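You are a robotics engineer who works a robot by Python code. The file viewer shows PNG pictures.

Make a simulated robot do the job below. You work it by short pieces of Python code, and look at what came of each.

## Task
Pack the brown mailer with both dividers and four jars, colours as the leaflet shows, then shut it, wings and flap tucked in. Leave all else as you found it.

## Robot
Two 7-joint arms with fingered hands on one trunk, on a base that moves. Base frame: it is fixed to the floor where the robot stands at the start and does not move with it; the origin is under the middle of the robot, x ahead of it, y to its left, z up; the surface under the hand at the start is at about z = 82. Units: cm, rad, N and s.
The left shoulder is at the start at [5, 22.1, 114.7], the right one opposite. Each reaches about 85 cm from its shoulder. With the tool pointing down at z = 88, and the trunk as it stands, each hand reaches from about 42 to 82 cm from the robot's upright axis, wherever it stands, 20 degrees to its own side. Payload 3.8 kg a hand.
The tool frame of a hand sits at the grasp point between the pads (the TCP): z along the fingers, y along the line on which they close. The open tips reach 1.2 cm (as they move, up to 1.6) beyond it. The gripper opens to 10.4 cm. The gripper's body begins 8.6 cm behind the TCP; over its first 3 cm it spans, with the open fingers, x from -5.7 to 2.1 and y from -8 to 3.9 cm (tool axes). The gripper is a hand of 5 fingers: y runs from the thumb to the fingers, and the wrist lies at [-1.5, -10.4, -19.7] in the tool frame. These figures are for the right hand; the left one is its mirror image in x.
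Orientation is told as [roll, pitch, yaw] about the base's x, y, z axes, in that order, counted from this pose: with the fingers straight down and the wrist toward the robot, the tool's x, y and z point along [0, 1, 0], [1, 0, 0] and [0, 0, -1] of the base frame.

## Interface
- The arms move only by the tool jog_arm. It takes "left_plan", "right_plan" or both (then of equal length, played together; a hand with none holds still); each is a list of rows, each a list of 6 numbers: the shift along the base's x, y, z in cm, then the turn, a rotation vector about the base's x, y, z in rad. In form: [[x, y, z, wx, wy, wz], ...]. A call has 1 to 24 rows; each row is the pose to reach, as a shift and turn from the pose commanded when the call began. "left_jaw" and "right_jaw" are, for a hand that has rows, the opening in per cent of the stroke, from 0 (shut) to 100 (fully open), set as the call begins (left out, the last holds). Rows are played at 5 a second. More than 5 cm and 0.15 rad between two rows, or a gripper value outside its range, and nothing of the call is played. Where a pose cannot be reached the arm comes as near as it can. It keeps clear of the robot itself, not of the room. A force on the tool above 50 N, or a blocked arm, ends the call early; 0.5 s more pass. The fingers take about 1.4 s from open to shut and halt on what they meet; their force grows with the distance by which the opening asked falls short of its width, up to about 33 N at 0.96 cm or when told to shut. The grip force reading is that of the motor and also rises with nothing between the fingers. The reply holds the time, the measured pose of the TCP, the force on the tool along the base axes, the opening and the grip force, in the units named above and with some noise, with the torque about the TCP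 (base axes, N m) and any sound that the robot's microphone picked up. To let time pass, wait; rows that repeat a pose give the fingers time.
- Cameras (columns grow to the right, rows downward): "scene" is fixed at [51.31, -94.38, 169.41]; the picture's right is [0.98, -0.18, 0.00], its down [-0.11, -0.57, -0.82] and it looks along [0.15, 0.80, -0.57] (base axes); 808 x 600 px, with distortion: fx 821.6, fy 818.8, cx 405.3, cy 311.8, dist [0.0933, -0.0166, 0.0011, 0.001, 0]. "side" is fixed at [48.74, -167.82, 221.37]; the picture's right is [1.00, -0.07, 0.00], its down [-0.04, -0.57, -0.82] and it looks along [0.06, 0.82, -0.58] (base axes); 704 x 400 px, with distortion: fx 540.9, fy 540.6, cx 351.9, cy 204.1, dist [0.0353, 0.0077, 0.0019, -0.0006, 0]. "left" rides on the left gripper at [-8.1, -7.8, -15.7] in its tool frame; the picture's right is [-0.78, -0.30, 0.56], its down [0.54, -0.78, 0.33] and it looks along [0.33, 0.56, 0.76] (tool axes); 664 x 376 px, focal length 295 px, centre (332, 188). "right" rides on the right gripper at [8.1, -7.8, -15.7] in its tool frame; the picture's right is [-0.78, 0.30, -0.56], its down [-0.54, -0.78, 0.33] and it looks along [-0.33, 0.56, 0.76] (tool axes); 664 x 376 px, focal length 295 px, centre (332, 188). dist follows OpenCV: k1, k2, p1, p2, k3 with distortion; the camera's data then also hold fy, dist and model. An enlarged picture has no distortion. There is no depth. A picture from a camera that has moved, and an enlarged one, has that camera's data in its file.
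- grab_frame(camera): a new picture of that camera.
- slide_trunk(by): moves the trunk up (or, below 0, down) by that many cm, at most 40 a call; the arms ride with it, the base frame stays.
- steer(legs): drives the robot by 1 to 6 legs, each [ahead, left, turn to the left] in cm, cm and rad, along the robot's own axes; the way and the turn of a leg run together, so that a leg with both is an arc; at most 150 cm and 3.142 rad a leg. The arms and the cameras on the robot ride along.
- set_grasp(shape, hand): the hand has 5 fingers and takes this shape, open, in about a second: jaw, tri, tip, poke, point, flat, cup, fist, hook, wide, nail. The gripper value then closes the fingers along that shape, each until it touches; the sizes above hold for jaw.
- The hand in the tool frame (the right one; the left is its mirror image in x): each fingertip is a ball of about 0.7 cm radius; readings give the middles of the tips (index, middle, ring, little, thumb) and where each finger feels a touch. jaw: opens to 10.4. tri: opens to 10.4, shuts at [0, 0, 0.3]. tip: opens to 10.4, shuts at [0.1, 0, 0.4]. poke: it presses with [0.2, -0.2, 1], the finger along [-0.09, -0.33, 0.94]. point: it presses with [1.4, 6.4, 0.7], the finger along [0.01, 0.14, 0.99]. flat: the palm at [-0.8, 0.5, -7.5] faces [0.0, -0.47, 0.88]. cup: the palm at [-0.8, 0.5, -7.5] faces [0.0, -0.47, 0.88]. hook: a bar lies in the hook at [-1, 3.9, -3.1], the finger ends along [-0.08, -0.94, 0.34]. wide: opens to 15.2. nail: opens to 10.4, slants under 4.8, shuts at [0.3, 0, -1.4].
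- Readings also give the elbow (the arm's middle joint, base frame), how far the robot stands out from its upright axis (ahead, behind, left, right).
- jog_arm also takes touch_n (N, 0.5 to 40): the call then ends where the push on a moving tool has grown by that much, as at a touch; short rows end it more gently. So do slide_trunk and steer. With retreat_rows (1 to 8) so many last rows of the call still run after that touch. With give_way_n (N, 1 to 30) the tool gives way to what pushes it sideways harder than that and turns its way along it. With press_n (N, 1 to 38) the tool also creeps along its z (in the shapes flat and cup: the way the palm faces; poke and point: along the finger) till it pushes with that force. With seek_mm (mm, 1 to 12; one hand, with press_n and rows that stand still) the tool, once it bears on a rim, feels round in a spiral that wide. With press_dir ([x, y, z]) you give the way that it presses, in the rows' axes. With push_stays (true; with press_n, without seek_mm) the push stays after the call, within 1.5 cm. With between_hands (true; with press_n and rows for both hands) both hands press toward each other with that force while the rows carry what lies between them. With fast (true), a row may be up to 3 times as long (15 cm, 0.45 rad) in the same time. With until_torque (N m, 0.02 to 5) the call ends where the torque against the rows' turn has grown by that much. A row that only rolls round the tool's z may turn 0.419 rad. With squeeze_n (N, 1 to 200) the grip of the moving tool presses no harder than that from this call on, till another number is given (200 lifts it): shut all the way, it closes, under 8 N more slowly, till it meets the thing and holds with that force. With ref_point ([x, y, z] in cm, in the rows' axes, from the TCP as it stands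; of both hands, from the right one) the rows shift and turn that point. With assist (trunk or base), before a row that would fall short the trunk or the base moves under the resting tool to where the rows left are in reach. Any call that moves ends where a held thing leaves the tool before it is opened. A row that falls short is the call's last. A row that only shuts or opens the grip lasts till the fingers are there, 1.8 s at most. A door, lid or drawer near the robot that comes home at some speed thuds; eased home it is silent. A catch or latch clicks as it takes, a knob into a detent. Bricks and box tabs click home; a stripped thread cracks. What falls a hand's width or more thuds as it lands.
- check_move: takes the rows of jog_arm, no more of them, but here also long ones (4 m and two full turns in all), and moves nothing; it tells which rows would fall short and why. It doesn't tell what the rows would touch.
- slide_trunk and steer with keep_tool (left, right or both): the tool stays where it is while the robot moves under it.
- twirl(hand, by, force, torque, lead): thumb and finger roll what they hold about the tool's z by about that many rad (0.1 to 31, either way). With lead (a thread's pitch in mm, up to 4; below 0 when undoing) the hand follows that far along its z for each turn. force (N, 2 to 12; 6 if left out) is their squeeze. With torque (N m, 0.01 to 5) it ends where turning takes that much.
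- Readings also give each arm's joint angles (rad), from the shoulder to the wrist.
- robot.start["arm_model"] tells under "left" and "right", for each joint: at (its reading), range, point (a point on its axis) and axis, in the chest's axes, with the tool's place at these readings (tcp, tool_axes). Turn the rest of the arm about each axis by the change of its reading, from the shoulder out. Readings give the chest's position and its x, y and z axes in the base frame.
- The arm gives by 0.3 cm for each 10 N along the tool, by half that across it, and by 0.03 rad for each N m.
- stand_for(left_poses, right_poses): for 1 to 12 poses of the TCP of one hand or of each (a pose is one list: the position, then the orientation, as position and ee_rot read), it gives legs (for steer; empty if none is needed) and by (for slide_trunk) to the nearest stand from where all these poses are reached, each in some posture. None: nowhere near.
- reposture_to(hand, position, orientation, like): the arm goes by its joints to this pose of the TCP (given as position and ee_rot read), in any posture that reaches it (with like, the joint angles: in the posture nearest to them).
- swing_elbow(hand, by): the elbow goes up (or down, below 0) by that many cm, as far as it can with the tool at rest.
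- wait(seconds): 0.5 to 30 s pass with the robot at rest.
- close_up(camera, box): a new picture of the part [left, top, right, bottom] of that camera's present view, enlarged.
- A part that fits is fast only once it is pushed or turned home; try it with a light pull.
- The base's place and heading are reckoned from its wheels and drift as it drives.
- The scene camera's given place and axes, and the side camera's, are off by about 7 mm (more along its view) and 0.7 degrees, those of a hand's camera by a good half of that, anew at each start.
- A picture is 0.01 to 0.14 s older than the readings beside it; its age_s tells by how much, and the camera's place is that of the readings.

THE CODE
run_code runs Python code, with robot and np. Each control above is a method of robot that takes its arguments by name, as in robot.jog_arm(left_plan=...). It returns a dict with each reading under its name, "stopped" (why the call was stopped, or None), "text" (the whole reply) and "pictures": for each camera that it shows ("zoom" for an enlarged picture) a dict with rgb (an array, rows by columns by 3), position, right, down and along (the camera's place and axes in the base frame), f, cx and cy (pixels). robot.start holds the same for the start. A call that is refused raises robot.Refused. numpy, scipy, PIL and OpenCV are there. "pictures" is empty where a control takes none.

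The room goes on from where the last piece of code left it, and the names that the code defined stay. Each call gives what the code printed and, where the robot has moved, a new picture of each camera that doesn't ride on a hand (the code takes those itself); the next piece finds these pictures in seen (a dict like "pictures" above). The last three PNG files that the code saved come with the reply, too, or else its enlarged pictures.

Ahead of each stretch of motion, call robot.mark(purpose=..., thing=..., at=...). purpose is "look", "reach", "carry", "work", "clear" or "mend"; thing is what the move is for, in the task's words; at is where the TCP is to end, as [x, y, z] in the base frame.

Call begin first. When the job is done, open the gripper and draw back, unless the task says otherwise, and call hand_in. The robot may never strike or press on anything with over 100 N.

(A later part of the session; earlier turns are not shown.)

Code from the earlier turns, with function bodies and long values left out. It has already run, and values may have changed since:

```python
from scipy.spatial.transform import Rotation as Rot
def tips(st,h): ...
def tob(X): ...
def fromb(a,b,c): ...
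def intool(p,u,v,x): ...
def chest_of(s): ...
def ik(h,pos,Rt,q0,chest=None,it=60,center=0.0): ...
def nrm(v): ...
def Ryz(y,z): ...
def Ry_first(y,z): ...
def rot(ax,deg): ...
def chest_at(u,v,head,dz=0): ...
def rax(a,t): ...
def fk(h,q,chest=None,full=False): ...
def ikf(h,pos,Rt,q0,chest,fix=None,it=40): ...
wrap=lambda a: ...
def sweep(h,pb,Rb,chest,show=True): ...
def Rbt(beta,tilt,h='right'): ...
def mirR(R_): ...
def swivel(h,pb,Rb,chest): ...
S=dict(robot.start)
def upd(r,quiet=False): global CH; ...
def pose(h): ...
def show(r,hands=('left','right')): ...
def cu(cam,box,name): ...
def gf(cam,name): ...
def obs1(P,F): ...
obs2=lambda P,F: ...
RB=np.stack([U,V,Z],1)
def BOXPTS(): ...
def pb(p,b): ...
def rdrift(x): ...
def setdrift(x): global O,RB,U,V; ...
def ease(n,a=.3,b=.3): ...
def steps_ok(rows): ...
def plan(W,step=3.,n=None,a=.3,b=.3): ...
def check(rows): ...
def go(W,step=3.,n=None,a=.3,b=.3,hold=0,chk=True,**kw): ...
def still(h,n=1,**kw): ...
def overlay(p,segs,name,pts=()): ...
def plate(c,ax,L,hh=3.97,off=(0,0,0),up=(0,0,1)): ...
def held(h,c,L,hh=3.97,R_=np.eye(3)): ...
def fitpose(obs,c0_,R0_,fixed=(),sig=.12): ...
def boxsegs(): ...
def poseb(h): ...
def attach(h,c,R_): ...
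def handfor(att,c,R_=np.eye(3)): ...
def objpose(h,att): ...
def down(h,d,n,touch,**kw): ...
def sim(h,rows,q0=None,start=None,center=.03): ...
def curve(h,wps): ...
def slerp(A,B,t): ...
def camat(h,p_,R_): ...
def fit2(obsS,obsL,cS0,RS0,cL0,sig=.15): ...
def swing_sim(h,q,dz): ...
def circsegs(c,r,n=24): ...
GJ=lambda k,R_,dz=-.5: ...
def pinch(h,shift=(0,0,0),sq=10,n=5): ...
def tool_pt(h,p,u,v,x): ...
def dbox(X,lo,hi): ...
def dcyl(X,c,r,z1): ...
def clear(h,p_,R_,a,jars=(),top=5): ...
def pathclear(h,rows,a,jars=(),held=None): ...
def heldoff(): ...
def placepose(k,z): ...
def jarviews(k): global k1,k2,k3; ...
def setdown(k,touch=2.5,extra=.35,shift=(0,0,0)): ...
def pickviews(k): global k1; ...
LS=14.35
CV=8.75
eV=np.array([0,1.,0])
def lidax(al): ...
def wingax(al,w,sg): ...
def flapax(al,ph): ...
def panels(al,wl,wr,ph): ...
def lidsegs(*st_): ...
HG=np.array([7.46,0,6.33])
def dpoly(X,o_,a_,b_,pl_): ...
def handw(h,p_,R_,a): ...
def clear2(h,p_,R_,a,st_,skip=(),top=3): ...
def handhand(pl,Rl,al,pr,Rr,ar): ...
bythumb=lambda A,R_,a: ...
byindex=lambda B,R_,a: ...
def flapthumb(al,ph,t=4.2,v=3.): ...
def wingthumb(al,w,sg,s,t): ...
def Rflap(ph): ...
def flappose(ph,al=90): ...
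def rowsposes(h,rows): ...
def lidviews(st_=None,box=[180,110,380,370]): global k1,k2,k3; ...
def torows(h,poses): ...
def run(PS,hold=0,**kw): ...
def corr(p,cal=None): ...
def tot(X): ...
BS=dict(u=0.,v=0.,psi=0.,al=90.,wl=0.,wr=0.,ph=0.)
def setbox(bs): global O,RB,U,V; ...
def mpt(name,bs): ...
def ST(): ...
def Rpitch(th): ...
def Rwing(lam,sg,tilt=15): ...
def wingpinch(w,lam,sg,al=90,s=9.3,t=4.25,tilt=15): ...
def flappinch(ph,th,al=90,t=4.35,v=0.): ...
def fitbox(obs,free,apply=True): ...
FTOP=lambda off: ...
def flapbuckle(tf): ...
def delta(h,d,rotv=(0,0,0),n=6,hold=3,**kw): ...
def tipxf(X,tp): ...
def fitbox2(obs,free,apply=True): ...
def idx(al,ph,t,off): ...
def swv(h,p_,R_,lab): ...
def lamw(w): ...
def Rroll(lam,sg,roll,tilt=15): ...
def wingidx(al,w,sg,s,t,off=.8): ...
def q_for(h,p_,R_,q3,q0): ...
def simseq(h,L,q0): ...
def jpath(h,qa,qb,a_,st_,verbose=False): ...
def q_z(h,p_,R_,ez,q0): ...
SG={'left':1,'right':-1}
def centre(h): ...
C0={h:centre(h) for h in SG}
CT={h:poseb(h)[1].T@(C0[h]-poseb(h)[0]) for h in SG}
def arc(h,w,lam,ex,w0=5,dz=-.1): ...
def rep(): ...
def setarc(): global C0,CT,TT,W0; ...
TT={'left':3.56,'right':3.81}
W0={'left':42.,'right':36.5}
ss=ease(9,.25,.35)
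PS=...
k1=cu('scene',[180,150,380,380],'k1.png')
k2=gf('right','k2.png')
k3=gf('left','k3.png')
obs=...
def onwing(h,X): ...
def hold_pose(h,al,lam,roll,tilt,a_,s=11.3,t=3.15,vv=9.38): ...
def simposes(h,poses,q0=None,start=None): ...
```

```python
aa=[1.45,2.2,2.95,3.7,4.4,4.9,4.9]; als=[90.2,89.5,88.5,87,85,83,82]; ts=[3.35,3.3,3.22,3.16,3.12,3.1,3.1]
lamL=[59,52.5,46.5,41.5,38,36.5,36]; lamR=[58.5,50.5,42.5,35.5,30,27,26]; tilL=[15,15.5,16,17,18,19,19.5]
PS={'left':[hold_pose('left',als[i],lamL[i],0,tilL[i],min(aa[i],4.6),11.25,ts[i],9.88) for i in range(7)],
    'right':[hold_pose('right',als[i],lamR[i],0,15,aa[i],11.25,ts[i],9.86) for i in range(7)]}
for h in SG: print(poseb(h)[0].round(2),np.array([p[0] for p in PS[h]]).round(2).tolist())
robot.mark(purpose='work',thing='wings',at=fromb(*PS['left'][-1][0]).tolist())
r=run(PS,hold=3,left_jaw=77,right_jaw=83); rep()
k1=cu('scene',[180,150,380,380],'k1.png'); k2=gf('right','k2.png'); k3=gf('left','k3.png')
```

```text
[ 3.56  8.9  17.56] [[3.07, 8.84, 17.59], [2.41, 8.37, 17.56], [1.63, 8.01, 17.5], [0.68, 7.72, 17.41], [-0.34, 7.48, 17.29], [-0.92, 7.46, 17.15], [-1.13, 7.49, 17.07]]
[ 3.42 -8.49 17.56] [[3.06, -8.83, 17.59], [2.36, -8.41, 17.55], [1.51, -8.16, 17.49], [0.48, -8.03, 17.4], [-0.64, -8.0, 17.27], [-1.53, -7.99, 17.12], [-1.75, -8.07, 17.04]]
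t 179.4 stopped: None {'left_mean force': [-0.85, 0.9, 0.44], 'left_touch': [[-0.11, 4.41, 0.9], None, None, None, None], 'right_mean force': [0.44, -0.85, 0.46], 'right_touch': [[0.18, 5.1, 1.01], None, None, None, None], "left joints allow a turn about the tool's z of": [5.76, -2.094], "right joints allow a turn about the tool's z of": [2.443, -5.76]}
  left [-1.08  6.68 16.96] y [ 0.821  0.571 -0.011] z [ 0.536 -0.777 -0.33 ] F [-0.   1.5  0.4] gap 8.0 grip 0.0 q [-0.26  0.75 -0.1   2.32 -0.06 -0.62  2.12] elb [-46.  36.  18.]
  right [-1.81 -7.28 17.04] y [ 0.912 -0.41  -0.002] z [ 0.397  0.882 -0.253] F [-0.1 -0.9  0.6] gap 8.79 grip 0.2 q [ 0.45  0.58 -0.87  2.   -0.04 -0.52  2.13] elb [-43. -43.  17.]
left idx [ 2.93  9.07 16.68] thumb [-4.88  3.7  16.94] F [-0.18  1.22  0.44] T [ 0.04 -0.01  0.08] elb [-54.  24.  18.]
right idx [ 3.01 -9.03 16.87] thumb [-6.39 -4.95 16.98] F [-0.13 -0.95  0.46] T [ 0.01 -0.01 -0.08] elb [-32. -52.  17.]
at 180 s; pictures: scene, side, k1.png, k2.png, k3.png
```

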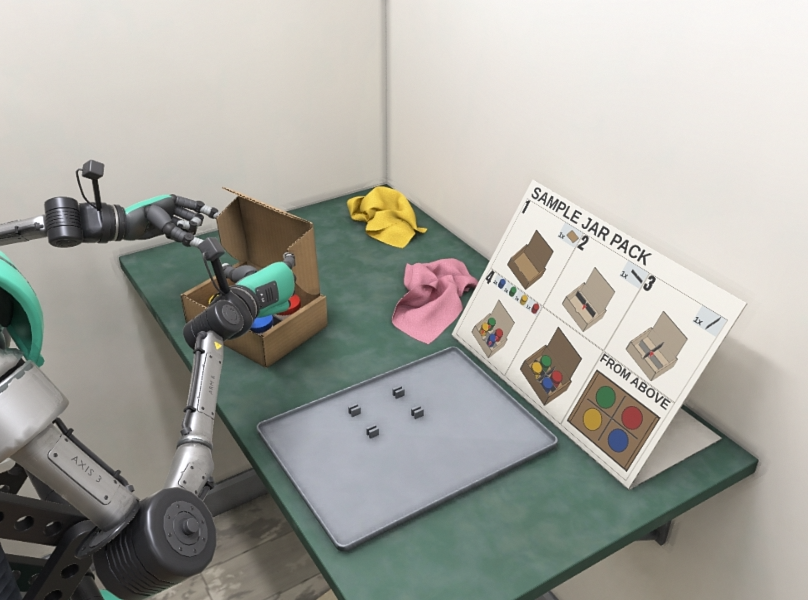

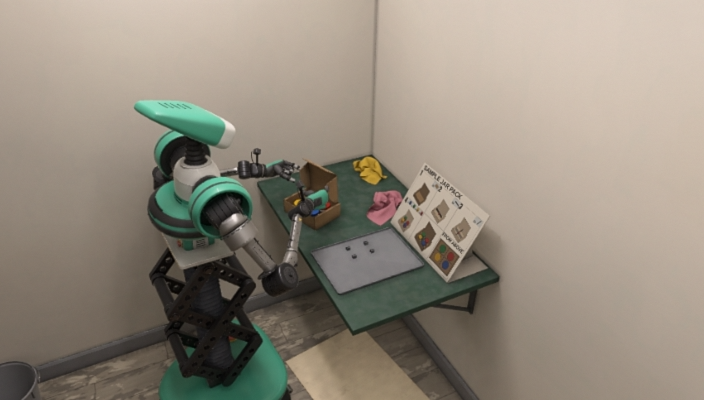

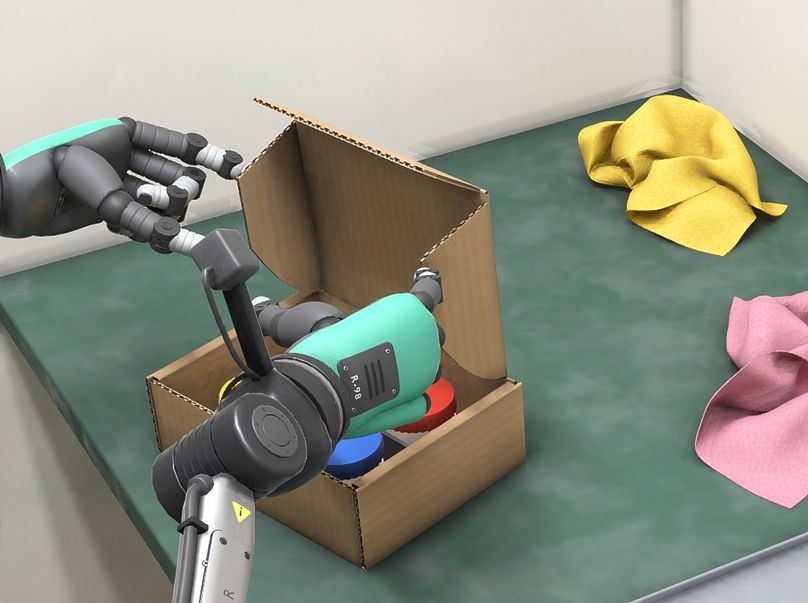

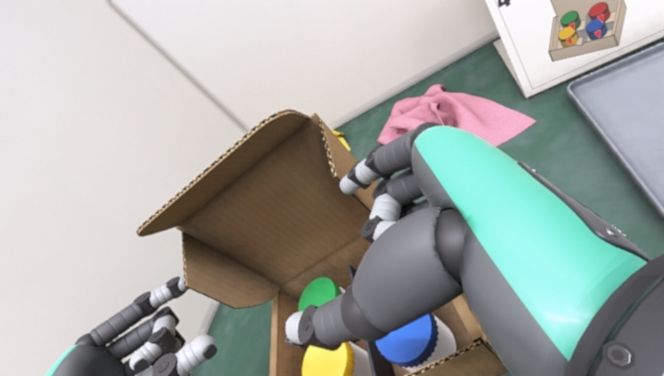

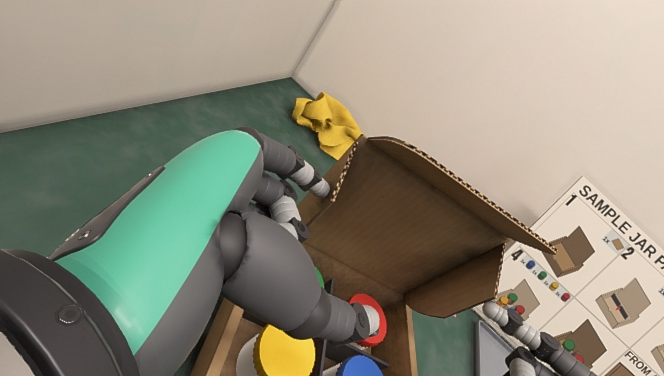

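```python
m1=cu('scene',[205,170,335,300],'m1.png'); m2=cu('right',[120,90,420,340],'m2.png'); m3=cu('left',[270,110,570,340],'m3.png')
```

```text
at 180 s; pictures: m1.png, m2.png, m3.png
```

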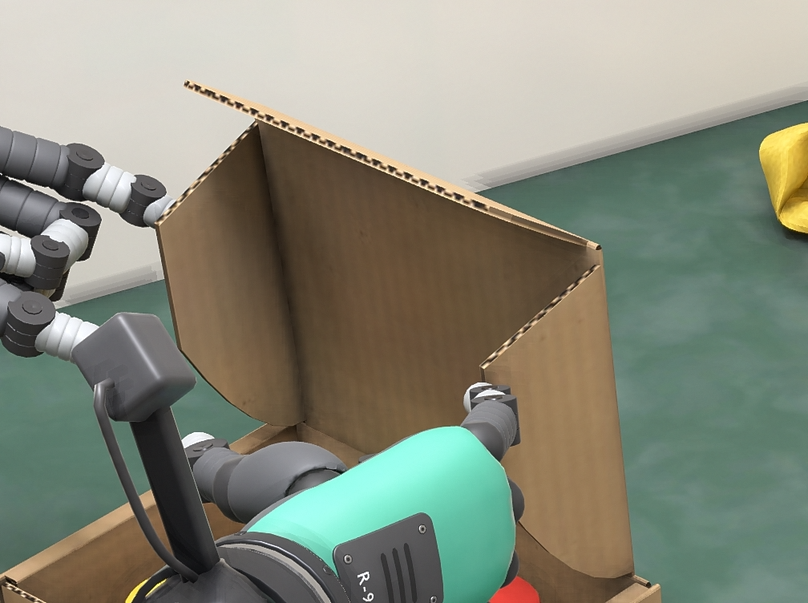

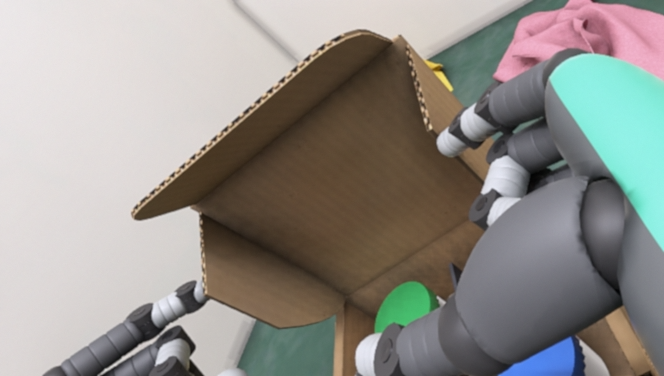

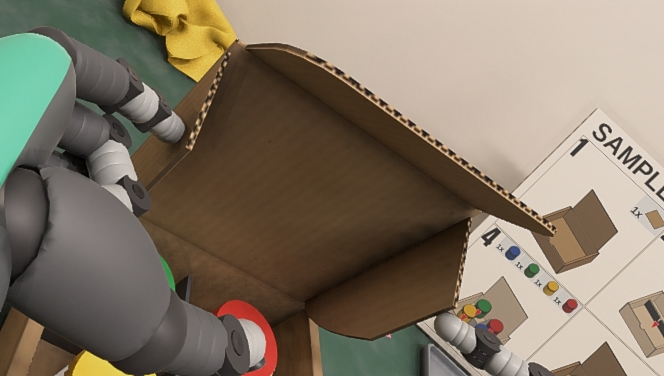

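```python
print(dict(BS))
obs=[(k1,'FRt',356,485),(k1,'FRb',365,569),(k1,'BRb',526,460),(k1,'BRt',522,383),(k1,'FLt',146,376),
(m1,('lid',LS,-CV),599,246),(m1,('wr',13.7,.15),597,266),(m1,('wr',11.8,5.35),483,367),(m1,('wl',13.7,.15),257,122),(m1,('wl',11.8,5.35),158,223),(m1,('wl',6.3,5.4),179,347),(m1,FTOP(0),300,132),(m1,FTOP(0),430,185),
(m2,('lid',LS,-CV),399,37),(m2,('wr',11.8,5.35),430,131),(m2,('wl',11.8,5.35),205,295),(m2,('wl',6.3,5.4),279,328),(m2,('lid',LS,CV),192,208),
(m3,('wl',11.8,5.35),189,149),(m3,('lid',LS,CV),238,40),(m3,('wr',11.8,5.35),455,307),(m3,('wr',6.3,5.4),372,339),(m3,('wr',13.7,.15),469,218)]
fitbox2(obs,['u','v','psi','tip','al','wl','wr','ph'],apply=False)
fitbox2(obs,['u','v','psi','al','wl','wr','ph'],apply=True)
for p,nm in((m1,'m1.png'),(m2,'m2.png'),(m3,'m3.png')): overlay(p,lidsegs(*ST()),nm,pts=[tips(S,'left')[0],tips(S,'right')[0]])
for h in SG: print(h,'index',tob(tips(S,h)[0]),onwing(h,tob(tips(S,h)[0])))
show(S,('left','right')); rep()
```

```text
{'u': -0.21273888563947396, 'v': -0.21570236620229014, 'psi': 13.541605816640287, 'al': 90.4141752975894, 'wl': 91.55945692164278, 'wr': 89.49990333452754, 'ph': 52.748184936697626, 'tip': 0}
{'u': (0.67, 0.08), 'v': (-0.8, 0.07), 'psi': (19.87, 0.22), 'tip': (1.31, 0.49), 'al': (85.5, 0.53), 'wl': (88.92, 0.77), 'wr': (100.34, 0.87), 'ph': (50.69, 0.69)} [ 1.1  1.3  0.6 -0.3 -0.1  0.9  0.3  0.4 -0.7 -1.1 -0.5  1.4 -0.3  0.1
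 -0.5  0.8 -1.3  0.1 -0.5  0.8  0.8  1.3 -0.4  0.3 -0.3 -0.8 -0.7 -0.5
 -0.7 -0.7 -0.5 -0.5 -1.4 -1.1 -0.1 -1.4  0.  -0.7  1.4 -1.2  0.6 -0.6
  3.1 -0.9]
{'u': (0.83, 0.06), 'v': (-0.7, 0.06), 'psi': (19.69, 0.21), 'al': (86.7, 0.28), 'wl': (89.09, 0.79), 'wr': (99.86, 0.86), 'ph': (50.62, 0.71)} [ 1.   3.2  1.3  0.9  0.6  0.3  0.2  0.3 -0.2  0.6 -0.9  1.4 -0.7  0.
 -0.6  1.  -1.1 -0.3 -0.3  0.6  1.2  1.  -0.4  0.4 -0.5 -0.6 -0.6 -0.4
 -0.6 -0.9 -0.6 -0.8 -1.4 -1.2 -0.4 -1.9 -0.2 -1.1  1.3 -1.1  0.5 -0.6
  2.9 -0.9]
left index [ 3.07  9.51 16.68] [10.59  3.8   0.7 ]
right index [ 1.21 -8.5  16.87] [10.88  5.59  0.72]
t 179.4 stopped: None {"right joints allow a turn about the tool's z of": [2.443, -5.76], 'left_mean force': [-0.85, 0.9, 0.44], 'right_mean force': [0.44, -0.85, 0.46], 'right_touch': [[0.18, 5.1, 1.01], None, None, None, None], 'stopped in row 3 (right hand)': "the force on the tool changed by as much as was asked; the commanded pose now lies on the row's line, as far along as the tool got", "left joints allow a turn about the tool's z of": [5.76, -2.094], 'left_touch': [[-0.11, 4.41, 0.9], None, None, None, None], 'stopped in row 15 (right hand)': "the force on the tool changed by as much as was asked; the commanded pose now lies on the row's line, as far along as the tool got", 'stopped in row 17 (right hand)': "the force on the tool changed by as much as was asked; the commanded pose now lies on the row's line, as far along as the tool got", 'stopped in row 16 (right hand)': "the force on the tool changed by as much as was asked; the commanded pose now lies on the row's line, as far along as the tool got"}
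  left [-1.18  7.56 16.96] y [ 0.877  0.48  -0.011] z [ 0.45 -0.83 -0.33] F [0.1 1.5 0.4] gap 8.0 grip 0.0 q [-0.26  0.75 -0.1   2.32 -0.06 -0.62  2.12] elb [-43.  42.  18.]
  right [-3.4  -6.24 17.04] y [ 0.863 -0.506 -0.002] z [ 0.489  0.835 -0.253] F [-0.2 -0.9  0.6] gap 8.79 grip 0.2 q [ 0.45  0.58 -0.87  2.   -0.04 -0.52  2.13] elb [-48. -37.  17.]
left idx [ 3.07  9.51 16.68] thumb [-5.27  5.01 16.94] F [-0.05  1.24  0.44] T [ 0.04 -0.02  0.08] elb [-54.  24.  18.]
right idx [ 1.21 -8.5  16.87] thumb [-7.7  -3.43 16.98] F [-0.23 -0.93  0.46] T [ 0.01 -0.01 -0.08] elb [-32. -52.  17.]
at 180 s; pictures: m1.png, m2.png, m3.png
```

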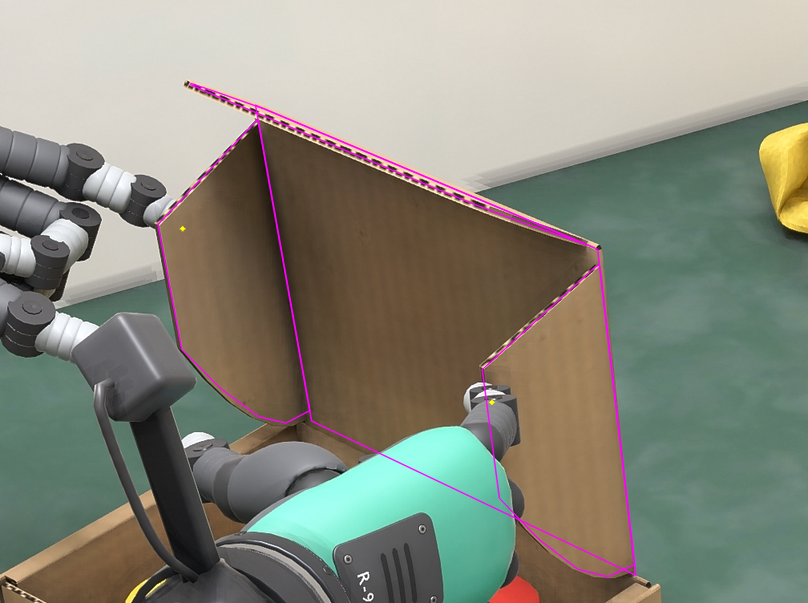

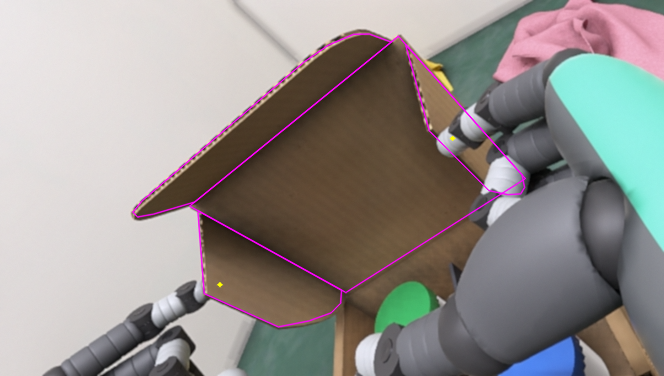

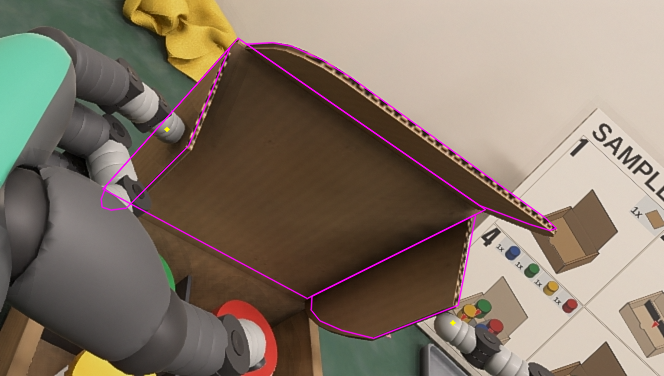

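```python
AR=3.2
def flapidx(al,ph,t,v,off=.78):
    d_,m_=flapax(al,ph); return HG+LS*lidax(al)[0]+t*d_+off*m_+v*eV
def Rdrive(e,face=(.62,.75,-.2),lat=2.7,a_=AR):
    ip=np.sqrt((2*a_)**2-lat**2); e=np.radians(e); return Ry_first([ip*np.cos(e),lat,ip*np.sin(e)],face)
def Mh(al): return np.interp(90-al,[0,6,12,22,35,50,63,90],[0,.12,.2,.3,.3,.27,.24,.2])
def drive(al,e,t0=3.8,vi=-6.8,hv=.15,face=(.62,.75,-.2)):
    ph=51.
    for k in range(30):
        t=t0-.7*np.radians((ph+90-al-51)-(e-80)); B=flapidx(al,ph,t,vi); C=flapidx(al,ph,t,vi,0)
        Vz=Mh(al)*100/((HG[0]-C[0])+hv*(C[2]-HG[2])); cr=HG+LS*lidax(al)[0]
        ph=.5*ph+.5*(51+Vz*((cr[0]-C[0])+hv*(C[2]-cr[2]))/100/.0031)
    R_=Rdrive(e,face); return B-R_@[.1,AR,.38],R_,ph,Vz,t
SK=[('flap','itip'),('flap','idist'),('wingR','ttip')]
tab=[(89.8,80),(84,85),(76,93),(68,101),(62,107),(55,111),(46,111),(37,111)]
for face in[(.62,.75,-.2),(.8,.55,-.2)]:
    ps=[drive(al,e,face=face) for al,e in tab]
    pre=(ps[0][0]+[0,-2.6,.9],ps[0][1])
    mid=(np.array([-1.5,-12.5,19]),slerp(poseb('right')[1],pre[1],.45))
    so=simposes('right',[((poseb('right')[0]+mid[0])/2,slerp(poseb('right')[1],pre[1],.2)),mid,((pre[0]+mid[0])/2,slerp(poseb('right')[1],pre[1],.75)),pre]+[p[:2] for p in ps])
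    print(face,so[:4])
    for (al,e),(p_,R_,ph,Vz,t),o in zip(tab,ps,so[4:]):
        T_=p_+R_@[0,-AR,.3]; es,n_=lidax(al)
        print(al,p_.round(1),'ph %.0f V %.1f t %.1f'%(ph,Vz,t),'thumb s,t,v',np.round([(T_-HG)@es,-(T_-HG)@n_,T_[1]],1),o[0],o[1],clear2('right',p_,R_,AR,(al,92,92,ph),skip=SK,top=3))
```

```text
(0.62, 0.75, -0.2) [(array([ 0.46,  0.65, -0.83,  1.93, -0.09, -0.26,  1.93]), array([-32., -54.,  18.]), np.float64(0.0)), (array([ 0.5 ,  0.69, -0.78,  1.81, -0.2 ,  0.06,  1.73]), array([-31., -55.,  19.]), np.float64(0.0)), (array([ 0.64,  0.6 , -0.8 ,  1.6 , -0.36,  0.38,  1.47]), array([-28., -53.,  20.]), np.float64(0.0)), (array([ 0.8 ,  0.5 , -0.83,  1.38, -0.49,  0.63,  1.24]), array([-24., -50.,  21.]), np.float64(0.0))]
89.8 [ 4.3 -8.5 20.9] ph 52 V 0.1 t 3.8 thumb s,t,v [11.6  3.5 -9.6] [ 0.79  0.46 -0.85  1.38 -0.49  0.59  1.21] [-24. -49.  21.] [(0.27, 'flap', 'iDIP'), (0.86, 'wingR', 'tdist'), (2.73, 'lid', 'ttip')]
84 [ 2.3 -8.5 19.5] ph 70 V 1.7 t 3.6 thumb s,t,v [10.6  4.2 -9.6] [ 0.7   0.46 -0.8   1.4  -0.47  0.67  1.08] [-26. -49.  19.] [(0.74, 'flap', 'iDIP'), (0.9, 'wingR', 'tdist'), (2.75, 'lid', 'itip')]
76 [ 0.5 -8.5 18.2] ph 78 V 2.4 t 3.5 thumb s,t,v [10.2  4.3 -9.6] [ 0.64  0.43 -0.76  1.36 -0.44  0.81  0.92] [-27. -48.  18.] [(0.92, 'wingR', 'tdist'), (0.94, 'flap', 'iDIP'), (2.64, 'lid', 'itip')]
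68 [-1.  -8.5 16.9] ph 81 V 2.8 t 3.4 thumb s,t,v [10.   4.3 -9.6] [ 0.61  0.41 -0.74  1.3  -0.43  0.96  0.78] [-27. -48.  17.] [(0.95, 'wingR', 'tdist'), (1.02, 'flap', 'iDIP'), (2.61, 'lid', 'itip')]
62 [-2.1 -8.5 16.2] ph 77 V 2.5 t 3.5 thumb s,t,v [10.2  4.3 -9.6] [ 0.61  0.4  -0.74  1.25 -0.42  1.07  0.69] [-27. -47.  17.] [(0.96, 'wingR', 'tdist'), (0.97, 'flap', 'iDIP'), (2.65, 'lid', 'itip')]
55 [-3.4 -8.5 15.1] ph 74 V 2.3 t 3.5 thumb s,t,v [10.5  4.5 -9.6] [ 0.6   0.4  -0.75  1.23 -0.42  1.14  0.62] [-28. -47.  17.] [(0.98, 'flap', 'iDIP'), (0.98, 'wingR', 'tdist'), (2.65, 'lid', 'itip')]
46 [-5.1 -8.5 13.4] ph 69 V 2.0 t 3.4 thumb s,t,v [11.   5.1 -9.6] [ 0.55  0.42 -0.76  1.25 -0.4   1.15  0.58] [-29. -48.  16.] [(1.01, 'wingR', 'tdist'), (1.06, 'flap', 'iDIP'), (2.59, 'lid', 'itip')]
37 [-6.4 -8.5 11.4] ph 66 V 1.7 t 3.4 thumb s,t,v [11.5  5.7 -9.6] [ 0.52  0.43 -0.77  1.24 -0.39  1.17  0.53] [-30. -49.  16.] [(1.15, 'flap', 'iDIP'), (1.15, 'wingR', 'tdist'), (1.17, 'table', 'drum')]
(0.8, 0.55, -0.2) [(array([ 0.44,  0.63, -0.81,  1.97, -0.14, -0.35,  1.93]), array([-32., -54.,  17.]), np.float64(0.0)), (array([ 0.42,  0.65, -0.73,  1.9 , -0.33, -0.1 ,  1.71]), array([-33., -55.,  18.]), np.float64(0.0)), (array([ 0.47,  0.53, -0.68,  1.74, -0.55,  0.16,  1.42]), array([-31., -52.,  17.]), np.float64(0.0)), (array([ 0.57,  0.44, -0.65,  1.58, -0.69,  0.38,  1.14]), array([-28., -49.,  17.]), np.float64(0.0))]
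89.8 [ 4.2 -8.4 20.9] ph 52 V 0.1 t 3.8 thumb s,t,v [11.7  3.5 -9.6] [ 0.56  0.39 -0.68  1.58 -0.69  0.35  1.1 ] [-28. -47.  16.] [(-0.0, 'flap', 'iDIP'), (0.7, 'wingR', 'tdist'), (2.76, 'lid', 'ttip')]
84 [ 2.2 -8.4 19.5] ph 70 V 1.7 t 3.6 thumb s,t,v [10.6  4.2 -9.6] [ 0.46  0.35 -0.6   1.57 -0.66  0.47  0.94] [-31. -47.  15.] [(0.55, 'flap', 'iDIP'), (0.74, 'wingR', 'tdist'), (2.77, 'lid', 'itip')]
76 [ 0.4 -8.4 18.1] ph 78 V 2.4 t 3.5 thumb s,t,v [10.2  4.3 -9.6] [ 0.39  0.31 -0.54  1.51 -0.61  0.67  0.77] [-32. -46.  14.] [(0.78, 'wingR', 'tdist'), (0.79, 'flap', 'iDIP'), (2.66, 'lid', 'itip')]
68 [-1.1 -8.4 16.9] ph 81 V 2.8 t 3.4 thumb s,t,v [10.   4.3 -9.6] [ 0.38  0.28 -0.52  1.43 -0.56  0.85  0.63] [-33. -45.  13.] [(0.82, 'wingR', 'tdist'), (0.89, 'flap', 'iDIP'), (2.63, 'lid', 'itip')]
62 [-2.2 -8.5 16.1] ph 77 V 2.5 t 3.5 thumb s,t,v [10.2  4.3 -9.6] [ 0.39  0.28 -0.53  1.36 -0.53  0.98  0.54] [-32. -45.  14.] [(0.84, 'flap', 'iDIP'), (0.85, 'wingR', 'tdist'), (2.67, 'lid', 'itip')]
55 [-3.5 -8.5 15.1] ph 74 V 2.3 t 3.5 thumb s,t,v [10.5  4.5 -9.6] [ 0.39  0.3  -0.55  1.32 -0.5   1.07  0.47] [-32. -45.  14.] [(0.86, 'flap', 'iDIP'), (0.88, 'wingR', 'tdist'), (2.44, 'table', 'drum')]
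46 [-5.1 -8.5 13.4] ph 69 V 2.0 t 3.4 thumb s,t,v [11.   5.2 -9.6] [ 0.35  0.32 -0.56  1.33 -0.47  1.08  0.42] [-33. -46.  13.] [(0.93, 'wingR', 'tdist'), (0.96, 'flap', 'iDIP'), (1.13, 'table', 'drum')]
37 [-6.5 -8.5 11.4] ph 66 V 1.7 t 3.4 thumb s,t,v [11.6  5.8 -9.6] [ 0.32  0.33 -0.58  1.32 -0.45  1.11  0.37] [-34. -47.  13.] [(0.13, 'table', 'drum'), (1.07, 'flap', 'iDIP'), (1.11, 'wallR', 'tIP')]
at 180 s; pictures: none, as the robot has not moved
```

```python
AR=3.4
def Rdrive2(e,lat,face,a_=None):
    a_=a_ or AR; ip=np.sqrt((2*a_)**2-lat**2); e=np.radians(e); return Ry_first([ip*np.cos(e),-lat,ip*np.sin(e)],face)
def drive2(al,e,lat,face,t0=4.2,vi=-6.7,hv=.15,e0=-72):
    ph=51.
    for k in range(30):
        t=t0-.7*np.radians((ph+90-al-51)-(e-e0)); B=flapidx(al,ph,t,vi,.8); C=flapidx(al,ph,t,vi,0)
        Vz=Mh(al)*100/((HG[0]-C[0])+hv*(C[2]-HG[2])); cr=HG+LS*lidax(al)[0]
        ph=.5*ph+.5*(51+Vz*((cr[0]-C[0])+hv*(C[2]-cr[2]))/100/.0031)
    R_=Rdrive2(e,lat,face); return B-R_@[0,-AR,.28],R_,ph,Vz,t
SK=[('flap','ttip'),('flap','tdist'),('wingR','itip'),('wingR','idist')]
tab=[(89.8,-72,4.2),(84,-72,4.0),(76,-70,3.3),(68,-66,2.8),(62,-60,2.8),(55,-54,2.8),(46,-46,3.2),(37,-40,3.6),(28,-33,3.8)]
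for face in[(.55,.75,-.3),(.75,.6,-.2),(.35,.85,-.3)]:
    ps=[drive2(al,e,lat,face) for al,e,lat in tab]
    pre=(ps[0][0]+[0,-.5,.9],ps[0][1]); cur=poseb('right')
    mid=(np.array([-3,-11,20]),slerp(cur[1],pre[1],.5))
    so=simposes('right',[((cur[0]+mid[0])/2,slerp(cur[1],pre[1],.2)),mid,((pre[0]+mid[0])/2,slerp(cur[1],pre[1],.75)),pre]+[p[:2] for p in ps])
    print(face,np.degrees(Rot.from_matrix(pre[1]@cur[1].T).magnitude()).round(),[o[0].tolist() for o in so[:4]])
    for (al,e,lat),(p_,R_,ph,Vz,t),o in zip(tab,ps,so[4:]):
        T_=p_+R_@[.1,AR,.38]; es,n_=lidax(al); wr=np.clip(90-np.degrees((-T_[1]-9.55)/max(1,-(T_-HG)@n_)),63,95)
        print(al,p_.round(1),'ph %.0f V %.1f t %.1f'%(ph,Vz,t),'idx s,t,v',np.round([(T_-HG)@es,-(T_-HG)@n_,T_[1]],1),o[0],o[1],clear2('right',p_,R_,AR,(al,92,wr,ph),skip=SK,top=2))
```

```text
(0.55, 0.75, -0.3) 59.0 [[0.45, 0.57, -0.78, 2.07, 0.16, -0.73, 2.1], [0.47, 0.5, -0.65, 2.12, 0.34, -1.07, 2.15], [0.62, 0.29, -0.61, 1.94, 0.39, -1.33, 2.22], [0.8, 0.11, -0.57, 1.68, 0.44, -1.51, 2.32]]
89.8 [ 5.3 -9.  21.5] ph 52 V 0.1 t 4.2 idx s,t,v [ 12.5   1.  -10.9] [ 0.78  0.11 -0.59  1.68  0.43 -1.49  2.33] [-23. -39.  19.] [(0.49, 'flap', 'tIP'), (0.51, 'wingR', 'ring')]
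84 [ 3.  -8.9 19.7] ph 71 V 1.6 t 3.9 idx s,t,v [ 11.    2.1 -10.7] [ 0.69  0.14 -0.58  1.77  0.44 -1.47  2.33] [-25. -40.  17.] [(0.49, 'wingR', 'mid'), (0.88, 'flap', 'tIP')]
76 [ 1.1 -8.6 18.1] ph 79 V 2.4 t 3.7 idx s,t,v [  9.9   2.7 -10. ] [ 0.57  0.18 -0.52  1.83  0.53 -1.37  2.27] [-28. -42.  16.] [(1.1, 'flap', 'tIP'), (1.13, 'wingR', 'mid')]
68 [-0.5 -8.3 16.8] ph 82 V 2.8 t 3.6 idx s,t,v [ 9.5  3.1 -9.5] [ 0.47  0.22 -0.49  1.88  0.61 -1.25  2.19] [-30. -43.  14.] [(1.15, 'flap', 'tIP'), (1.44, 'wingR', 'iDIP')]
62 [-1.6 -8.3 16.1] ph 78 V 2.5 t 3.7 idx s,t,v [ 9.7  3.1 -9.4] [ 0.4   0.26 -0.49  1.92  0.62 -1.16  2.1 ] [-32. -45.  14.] [(1.13, 'flap', 'tIP'), (1.48, 'wingR', 'iDIP')]
55 [-2.8 -8.3 15.1] ph 75 V 2.3 t 3.7 idx s,t,v [ 9.9  3.1 -9.4] [ 0.34  0.3  -0.49  1.95  0.63 -1.07  2.  ] [-34. -46.  13.] [(1.14, 'flap', 'tIP'), (1.52, 'wingR', 'iDIP')]
46 [-4.3 -8.5 13.7] ph 71 V 1.9 t 3.7 idx s,t,v [10.3  3.1 -9.8] [ 0.26  0.34 -0.51  2.    0.54 -0.98  1.93] [-36. -47.  13.] [(1.23, 'flap', 'tIP'), (1.48, 'wingR', 'iDIP')]
37 [-5.6 -8.7 12. ] ph 67 V 1.7 t 3.7 idx s,t,v [ 10.7   3.3 -10.2] [ 0.18  0.35 -0.52  2.04  0.41 -0.91  1.89] [-38. -48.  12.] [(1.35, 'flap', 'tIP'), (1.41, 'wingR', 'iDIP')]
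28 [-6.5 -8.8 10. ] ph 64 V 1.5 t 3.8 idx s,t,v [ 11.    3.4 -10.4] [ 0.1   0.36 -0.53  2.03  0.33 -0.79  1.82] [-40. -48.  12.] [(1.4, 'wingR', 'iDIP'), (1.44, 'flap', 'tIP')]
(0.75, 0.6, -0.2) 60.0 [[0.38, 0.54, -0.74, 2.07, 0.08, -0.69, 2.13], [0.33, 0.41, -0.6, 2.14, 0.15, -0.98, 2.19], [0.43, 0.16, -0.55, 2.0, 0.11, -1.21, 2.27], [0.57, -0.04, -0.49, 1.81, 0.07, -1.39, 2.39]]
89.8 [ 5.2 -9.  21.4] ph 52 V 0.1 t 4.2 idx s,t,v [ 12.5   1.  -10.9] [ 0.55 -0.05 -0.5   1.8   0.05 -1.37  2.39] [-29. -35.  15.] [(-0.19, 'wingR', 'ring'), (0.22, 'flap', 'tIP')]
84 [ 3.  -8.9 19.7] ph 71 V 1.6 t 3.9 idx s,t,v [ 11.    2.1 -10.7] [ 0.45 -0.03 -0.49  1.88  0.06 -1.34  2.38] [-31. -36.  14.] [(0.04, 'wingR', 'mid'), (0.52, 'flap', 'tIP')]
76 [ 1.1 -8.5 18.1] ph 79 V 2.4 t 3.7 idx s,t,v [  9.9   2.7 -10. ] [ 0.33 -0.   -0.45  1.94  0.17 -1.23  2.33] [-34. -37.  12.] [(0.56, 'wingR', 'mid'), (0.81, 'flap', 'tIP')]
68 [-0.6 -8.3 16.7] ph 82 V 2.8 t 3.6 idx s,t,v [ 9.5  3.1 -9.5] [ 0.23  0.04 -0.42  1.97  0.28 -1.1   2.26] [-37. -39.  11.] [(0.94, 'flap', 'tIP'), (1.16, 'wingR', 'mid')]
62 [-1.7 -8.3 16.1] ph 78 V 2.5 t 3.7 idx s,t,v [ 9.7  3.1 -9.5] [ 0.17  0.09 -0.42  1.99  0.34 -0.99  2.17] [-39. -40.  11.] [(0.92, 'flap', 'tIP'), (1.24, 'wingR', 'iDIP')]
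55 [-2.9 -8.3 15.1] ph 75 V 2.3 t 3.7 idx s,t,v [ 9.9  3.1 -9.5] [ 0.12  0.14 -0.42  2.    0.4  -0.87  2.06] [-40. -42.  11.] [(0.94, 'flap', 'tIP'), (1.31, 'wingR', 'iDIP')]
46 [-4.3 -8.5 13.7] ph 71 V 1.9 t 3.7 idx s,t,v [10.3  3.1 -9.9] [ 0.06  0.2  -0.44  2.02  0.38 -0.76  1.95] [-42. -44.  11.] [(1.03, 'flap', 'tIP'), (1.28, 'wingR', 'iDIP')]
37 [-5.6 -8.7 11.9] ph 67 V 1.7 t 3.7 idx s,t,v [ 10.8   3.3 -10.3] [-0.01  0.21 -0.44  2.03  0.3  -0.67  1.88] [-43. -44.  11.] [(1.16, 'flap', 'tIP'), (1.21, 'wingR', 'iDIP')]
28 [-6.5 -8.8 10. ] ph 64 V 1.5 t 3.8 idx s,t,v [ 11.1   3.4 -10.4] [-0.05  0.24 -0.46  2.    0.28 -0.56  1.79] [-45. -45.  11.] [(1.23, 'wingR', 'iDIP'), (1.26, 'flap', 'tIP')]
(0.35, 0.85, -0.3) 60.0 [[0.5, 0.6, -0.8, 2.07, 0.23, -0.76, 2.08], [0.58, 0.55, -0.7, 2.09, 0.48, -1.12, 2.11], [0.77, 0.35, -0.68, 1.86, 0.59, -1.39, 2.17], [0.98, 0.18, -0.67, 1.54, 0.7, -1.56, 2.23]]
89.8 [ 5.3 -9.  21.5] ph 52 V 0.1 t 4.2 idx s,t,v [ 12.5   1.  -10.8] [ 0.97  0.19 -0.7   1.53  0.7  -1.53  2.25] [-20. -41.  24.] [(0.74, 'flap', 'tIP'), (1.21, 'wingR', 'ring')]
84 [ 3.1 -8.9 19.8] ph 71 V 1.6 t 3.9 idx s,t,v [ 11.    2.1 -10.6] [ 0.89  0.25 -0.7   1.64  0.73 -1.51  2.27] [-21. -43.  22.] [(0.86, 'wingR', 'ring'), (1.13, 'flap', 'tIP')]
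76 [ 1.2 -8.6 18.2] ph 79 V 2.4 t 3.7 idx s,t,v [ 9.9  2.7 -9.9] [ 0.78  0.3  -0.65  1.71  0.81 -1.4   2.22] [-24. -45.  20.] [(1.26, 'flap', 'tIP'), (1.41, 'wingR', 'iDIP')]
68 [-0.5 -8.3 16.8] ph 82 V 2.8 t 3.6 idx s,t,v [ 9.5  3.1 -9.4] [ 0.68  0.36 -0.63  1.77  0.87 -1.29  2.13] [-26. -46.  18.] [(1.25, 'flap', 'tIP'), (1.56, 'wingR', 'iDIP')]
62 [-1.6 -8.4 16.1] ph 78 V 2.5 t 3.7 idx s,t,v [ 9.7  3.1 -9.4] [ 0.62  0.4  -0.63  1.83  0.85 -1.21  2.07] [-27. -48.  17.] [(1.24, 'flap', 'tIP'), (1.58, 'wingR', 'iDIP')]
55 [-2.8 -8.4 15.1] ph 75 V 2.3 t 3.7 idx s,t,v [ 9.9  3.1 -9.4] [ 0.55  0.44 -0.63  1.88  0.82 -1.12  2.  ] [-29. -49.  17.] [(1.24, 'flap', 'tIP'), (1.6, 'wingR', 'iDIP')]
46 [-4.3 -8.5 13.7] ph 71 V 1.9 t 3.7 idx s,t,v [10.3  3.2 -9.8] [ 0.46  0.48 -0.65  1.96  0.68 -1.04  1.97] [-31. -50.  16.] [(1.33, 'flap', 'tIP'), (1.57, 'wingR', 'iDIP')]
37 [-5.5 -8.7 12. ] ph 67 V 1.7 t 3.7 idx s,t,v [ 10.7   3.3 -10.2] [ 0.36  0.48 -0.65  2.02  0.51 -0.99  1.96] [-33. -51.  15.] [(1.45, 'flap', 'tIP'), (1.5, 'wingR', 'iDIP')]
28 [-6.5 -8.8 10.1] ph 64 V 1.5 t 3.8 idx s,t,v [ 11.    3.4 -10.4] [ 0.25  0.48 -0.64  2.04  0.37 -0.88  1.91] [-36. -51.  14.] [(1.43, 'wallR', 'itip'), (1.47, 'wingR', 'iDIP')]
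at 180 s; pictures: none, as the robot has not moved
```

```python
FACE=(.48,.8,-.3)
p1,R1,_,_,_=drive2(89.6,-72,4.2,FACE); cur=poseb('right'); pre=(p1+[0,-.6,1.1],R1)
pl,Rl=poseb('left')
Wb={'right':[(cur[0]+[.4,-2.6,.5],slerp(cur[1],R1,.08)),(np.array([-1.,-11.6,20.6]),slerp(cur[1],R1,.5)),(np.array([2.9,-11.2,22.8]),slerp(cur[1],R1,.88)),pre]}
rows=plan(Wb,2.6); n=len(rows['right']); print(n,check(rows))
for i,((p_,R_),o) in enumerate(zip(rowsposes('right',rows['right']),sim('right',rows['right']))):
    print(p_.round(1),o[0].round(2),[min((clear2('right',p_,R_,a_,(89,65,w,51),top=1)[0] for a_ in((5.,AR) if i<5 else (AR,)))) for w in(55,65,78)])
```

```text
16 True
[-3.4 -6.5 17.1] [ 0.44  0.58 -0.85  2.   -0.01 -0.52  2.1 ] [(1.64, 'wingR', 'imid'), (0.83, 'wingR', 'iDIP'), (0.32, 'wingR', 'idist')]
[-3.3 -7.2 17.2] [ 0.43  0.58 -0.83  2.01  0.03 -0.53  2.07] [(1.26, 'wingR', 'iDIP'), (0.64, 'wingR', 'iDIP'), (0.14, 'wingR', 'itip')]
[-3.2 -8.2 17.4] [ 0.43  0.6  -0.81  2.02  0.09 -0.55  2.05] [(1.04, 'wingR', 'idist'), (0.42, 'wingR', 'itip'), (0.19, 'wingR', 'itip')]
[-2.8 -9.2 17.8] [ 0.45  0.6  -0.78  2.03  0.16 -0.61  2.04] [(0.48, 'wingR', 'itip'), (0.21, 'wingR', 'itip'), (0.99, 'wingR', 'itip')]
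[ -2.3 -10.   18.4] [ 0.47  0.59 -0.75  2.04  0.25 -0.71  2.04] [(0.39, 'wingR', 'itip'), (0.8, 'wingR', 'itip'), (1.43, 'wingR', 'itip')]
[ -1.9 -10.6  19.1] [ 0.49  0.56 -0.72  2.05  0.32 -0.83  2.05] [(1.22, 'wingR', 'itip'), (1.19, 'wingR', 'itip'), (1.91, 'wingR', 'itip')]
[ -1.5 -11.1  19.9] [ 0.52  0.53 -0.69  2.05  0.37 -0.96  2.07] [(1.31, 'wingR', 'itip'), (1.53, 'wingR', 'itip'), (2.4, 'wingR', 'itip')]
[ -1.  -11.6  20.6] [ 0.56  0.49 -0.66  2.04  0.43 -1.08  2.1 ] [(1.56, 'wingR', 'itip'), (1.96, 'wingR', 'itip'), (2.92, 'wingR', 'itip')]
[ -0.3 -11.9  21.3] [ 0.6   0.44 -0.63  2.01  0.47 -1.2   2.13] [(1.77, 'wingR', 'itip'), (2.31, 'wingR', 'itip'), (3.33, 'wingR', 'itip')]
[  0.6 -11.9  22. ] [ 0.66  0.38 -0.62  1.96  0.5  -1.31  2.17] [(1.89, 'wingR', 'itip'), (2.51, 'wingR', 'itip'), (3.53, 'wingR', 'itip')]
[  1.7 -11.6  22.6] [ 0.72  0.32 -0.61  1.89  0.53 -1.4   2.21] [(2.0, 'wingR', 'itip'), (2.61, 'wingR', 'itip'), (2.66, 'flap', 'ttip')]
[  2.8 -11.2  22.8] [ 0.78  0.26 -0.6   1.81  0.54 -1.47  2.24] [(1.65, 'flap', 'ttip'), (1.65, 'flap', 'ttip'), (1.65, 'flap', 'ttip')]
[  3.8 -10.7  22.7] [ 0.82  0.22 -0.61  1.74  0.55 -1.5   2.27] [(0.83, 'flap', 'ttip'), (0.83, 'flap', 'ttip'), (0.83, 'flap', 'ttip')]
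[  4.5 -10.1  22.6] [ 0.85  0.19 -0.61  1.69  0.55 -1.52  2.29] [(0.56, 'flap', 'ttip'), (0.56, 'flap', 'ttip'), (0.56, 'flap', 'ttip')]
[ 5.  -9.7 22.5] [ 0.87  0.17 -0.62  1.65  0.56 -1.53  2.3 ] [(0.71, 'flap', 'ttip'), (0.71, 'flap', 'ttip'), (0.71, 'flap', 'ttip')]
[ 5.2 -9.6 22.5] [ 0.87  0.16 -0.62  1.64  0.56 -1.53  2.31] [(0.82, 'flap', 'ttip'), (0.82, 'flap', 'ttip'), (0.82, 'flap', 'ttip')]
at 180 s; pictures: scene, side
```

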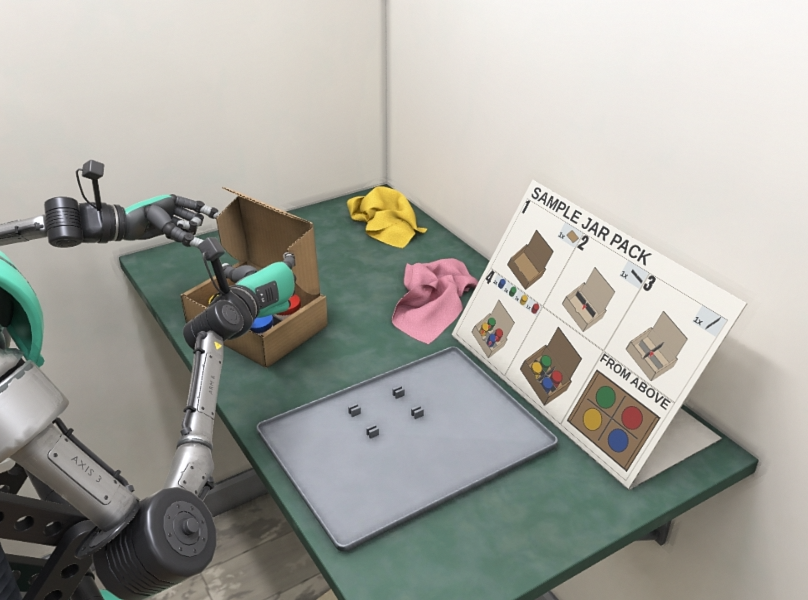

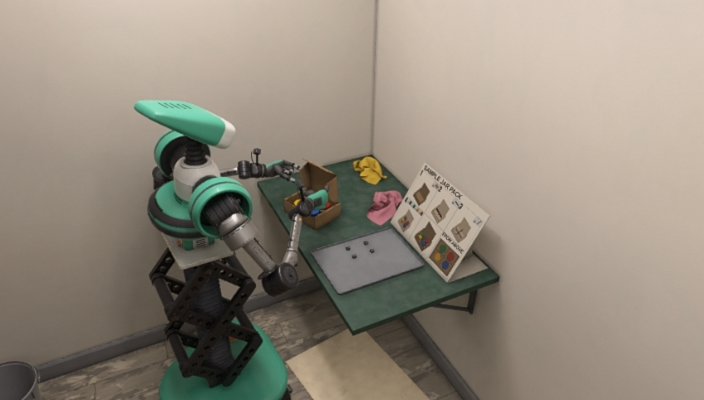

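```python
Wb={'right':[(cur[0]+[.2,-2.7,.5],slerp(cur[1],R1,.08)),(np.array([-1.2,-11.6,20.8]),slerp(cur[1],R1,.5)),(np.array([2.8,-11.2,23.4]),slerp(cur[1],R1,.9)),(pre[0]+[0,0,.15],R1)]}
rows=plan(Wb,2.6); n=len(rows['right'])
dl=np.array([1.7,1.75,.3]); fr=np.interp(np.arange(1,n+1),[0,1,2,3,4,5],[0,.2,.5,.78,.94,1]); fu=np.interp(np.arange(1,n+1),[0,1,2,3,4,5,7],[0,.15,.35,.55,.75,.9,1])
rows['left']=np.array([np.r_[RB@(dl*[b_,a_,b_]),0,0,0] for a_,b_ in zip(fr,fu)])
assert check(rows)
robot.mark(purpose='mend',thing='flap and right wing',at=fromb(*pre[0]).tolist())
r=robot.jog_arm(left_plan=rows['left'].tolist()+[rows['left'][-1].tolist()]*2,right_plan=rows['right'].tolist()+[rows['right'][-1].tolist()]*2,right_jaw=52); upd(r,True); show(r); rep()
k1=cu('scene',[180,150,380,380],'k1.png'); k2=gf('right','k2.png'); k3=gf('left','k3.png')
```

```text
t 183.3 stopped: None {'left_mean force': [0.08, -0.19, -0.22], 'right_mean force': [-0.12, 0.13, 0.34], "left joints allow a turn about the tool's z of": [5.76, -2.094], "right joints allow a turn about the tool's z of": [1.396, -6.283]}
  left [ 0.42  9.26 17.35] y [ 0.878  0.478 -0.013] z [ 0.448 -0.831 -0.33 ] F [0.3 0.1 0. ] gap 8.06 grip 0.1 q [-0.25  0.8  -0.05  2.27  0.02 -0.57  2.12] elb [-42.  43.  20.]
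  right [ 5.14 -9.54 22.63] y [ 0.239 -0.618 -0.749] z [ 0.535  0.727 -0.43 ] F [0.1 0.2 0.5] gap 5.24 grip 0.1 q [ 0.98  0.28 -0.78  1.64  0.7  -1.45  2.43] elb [-34. -33.  24.]
left idx [ 4.59 11.11 17.23] thumb [-3.68  6.72 17.33] F [-0.06 -0.2  -0.22] T [-0.    0.03  0.01] elb [-53.  25.  20.]
right idx [  6.22 -11.38  19.94] thumb [ 4.39 -7.14 25.14] F [-0.    0.18  0.34] T [-0.03 -0.03  0.02] elb [-20. -43.  24.]
at 183 s; pictures: scene, side, k1.png, k2.png, k3.png
```

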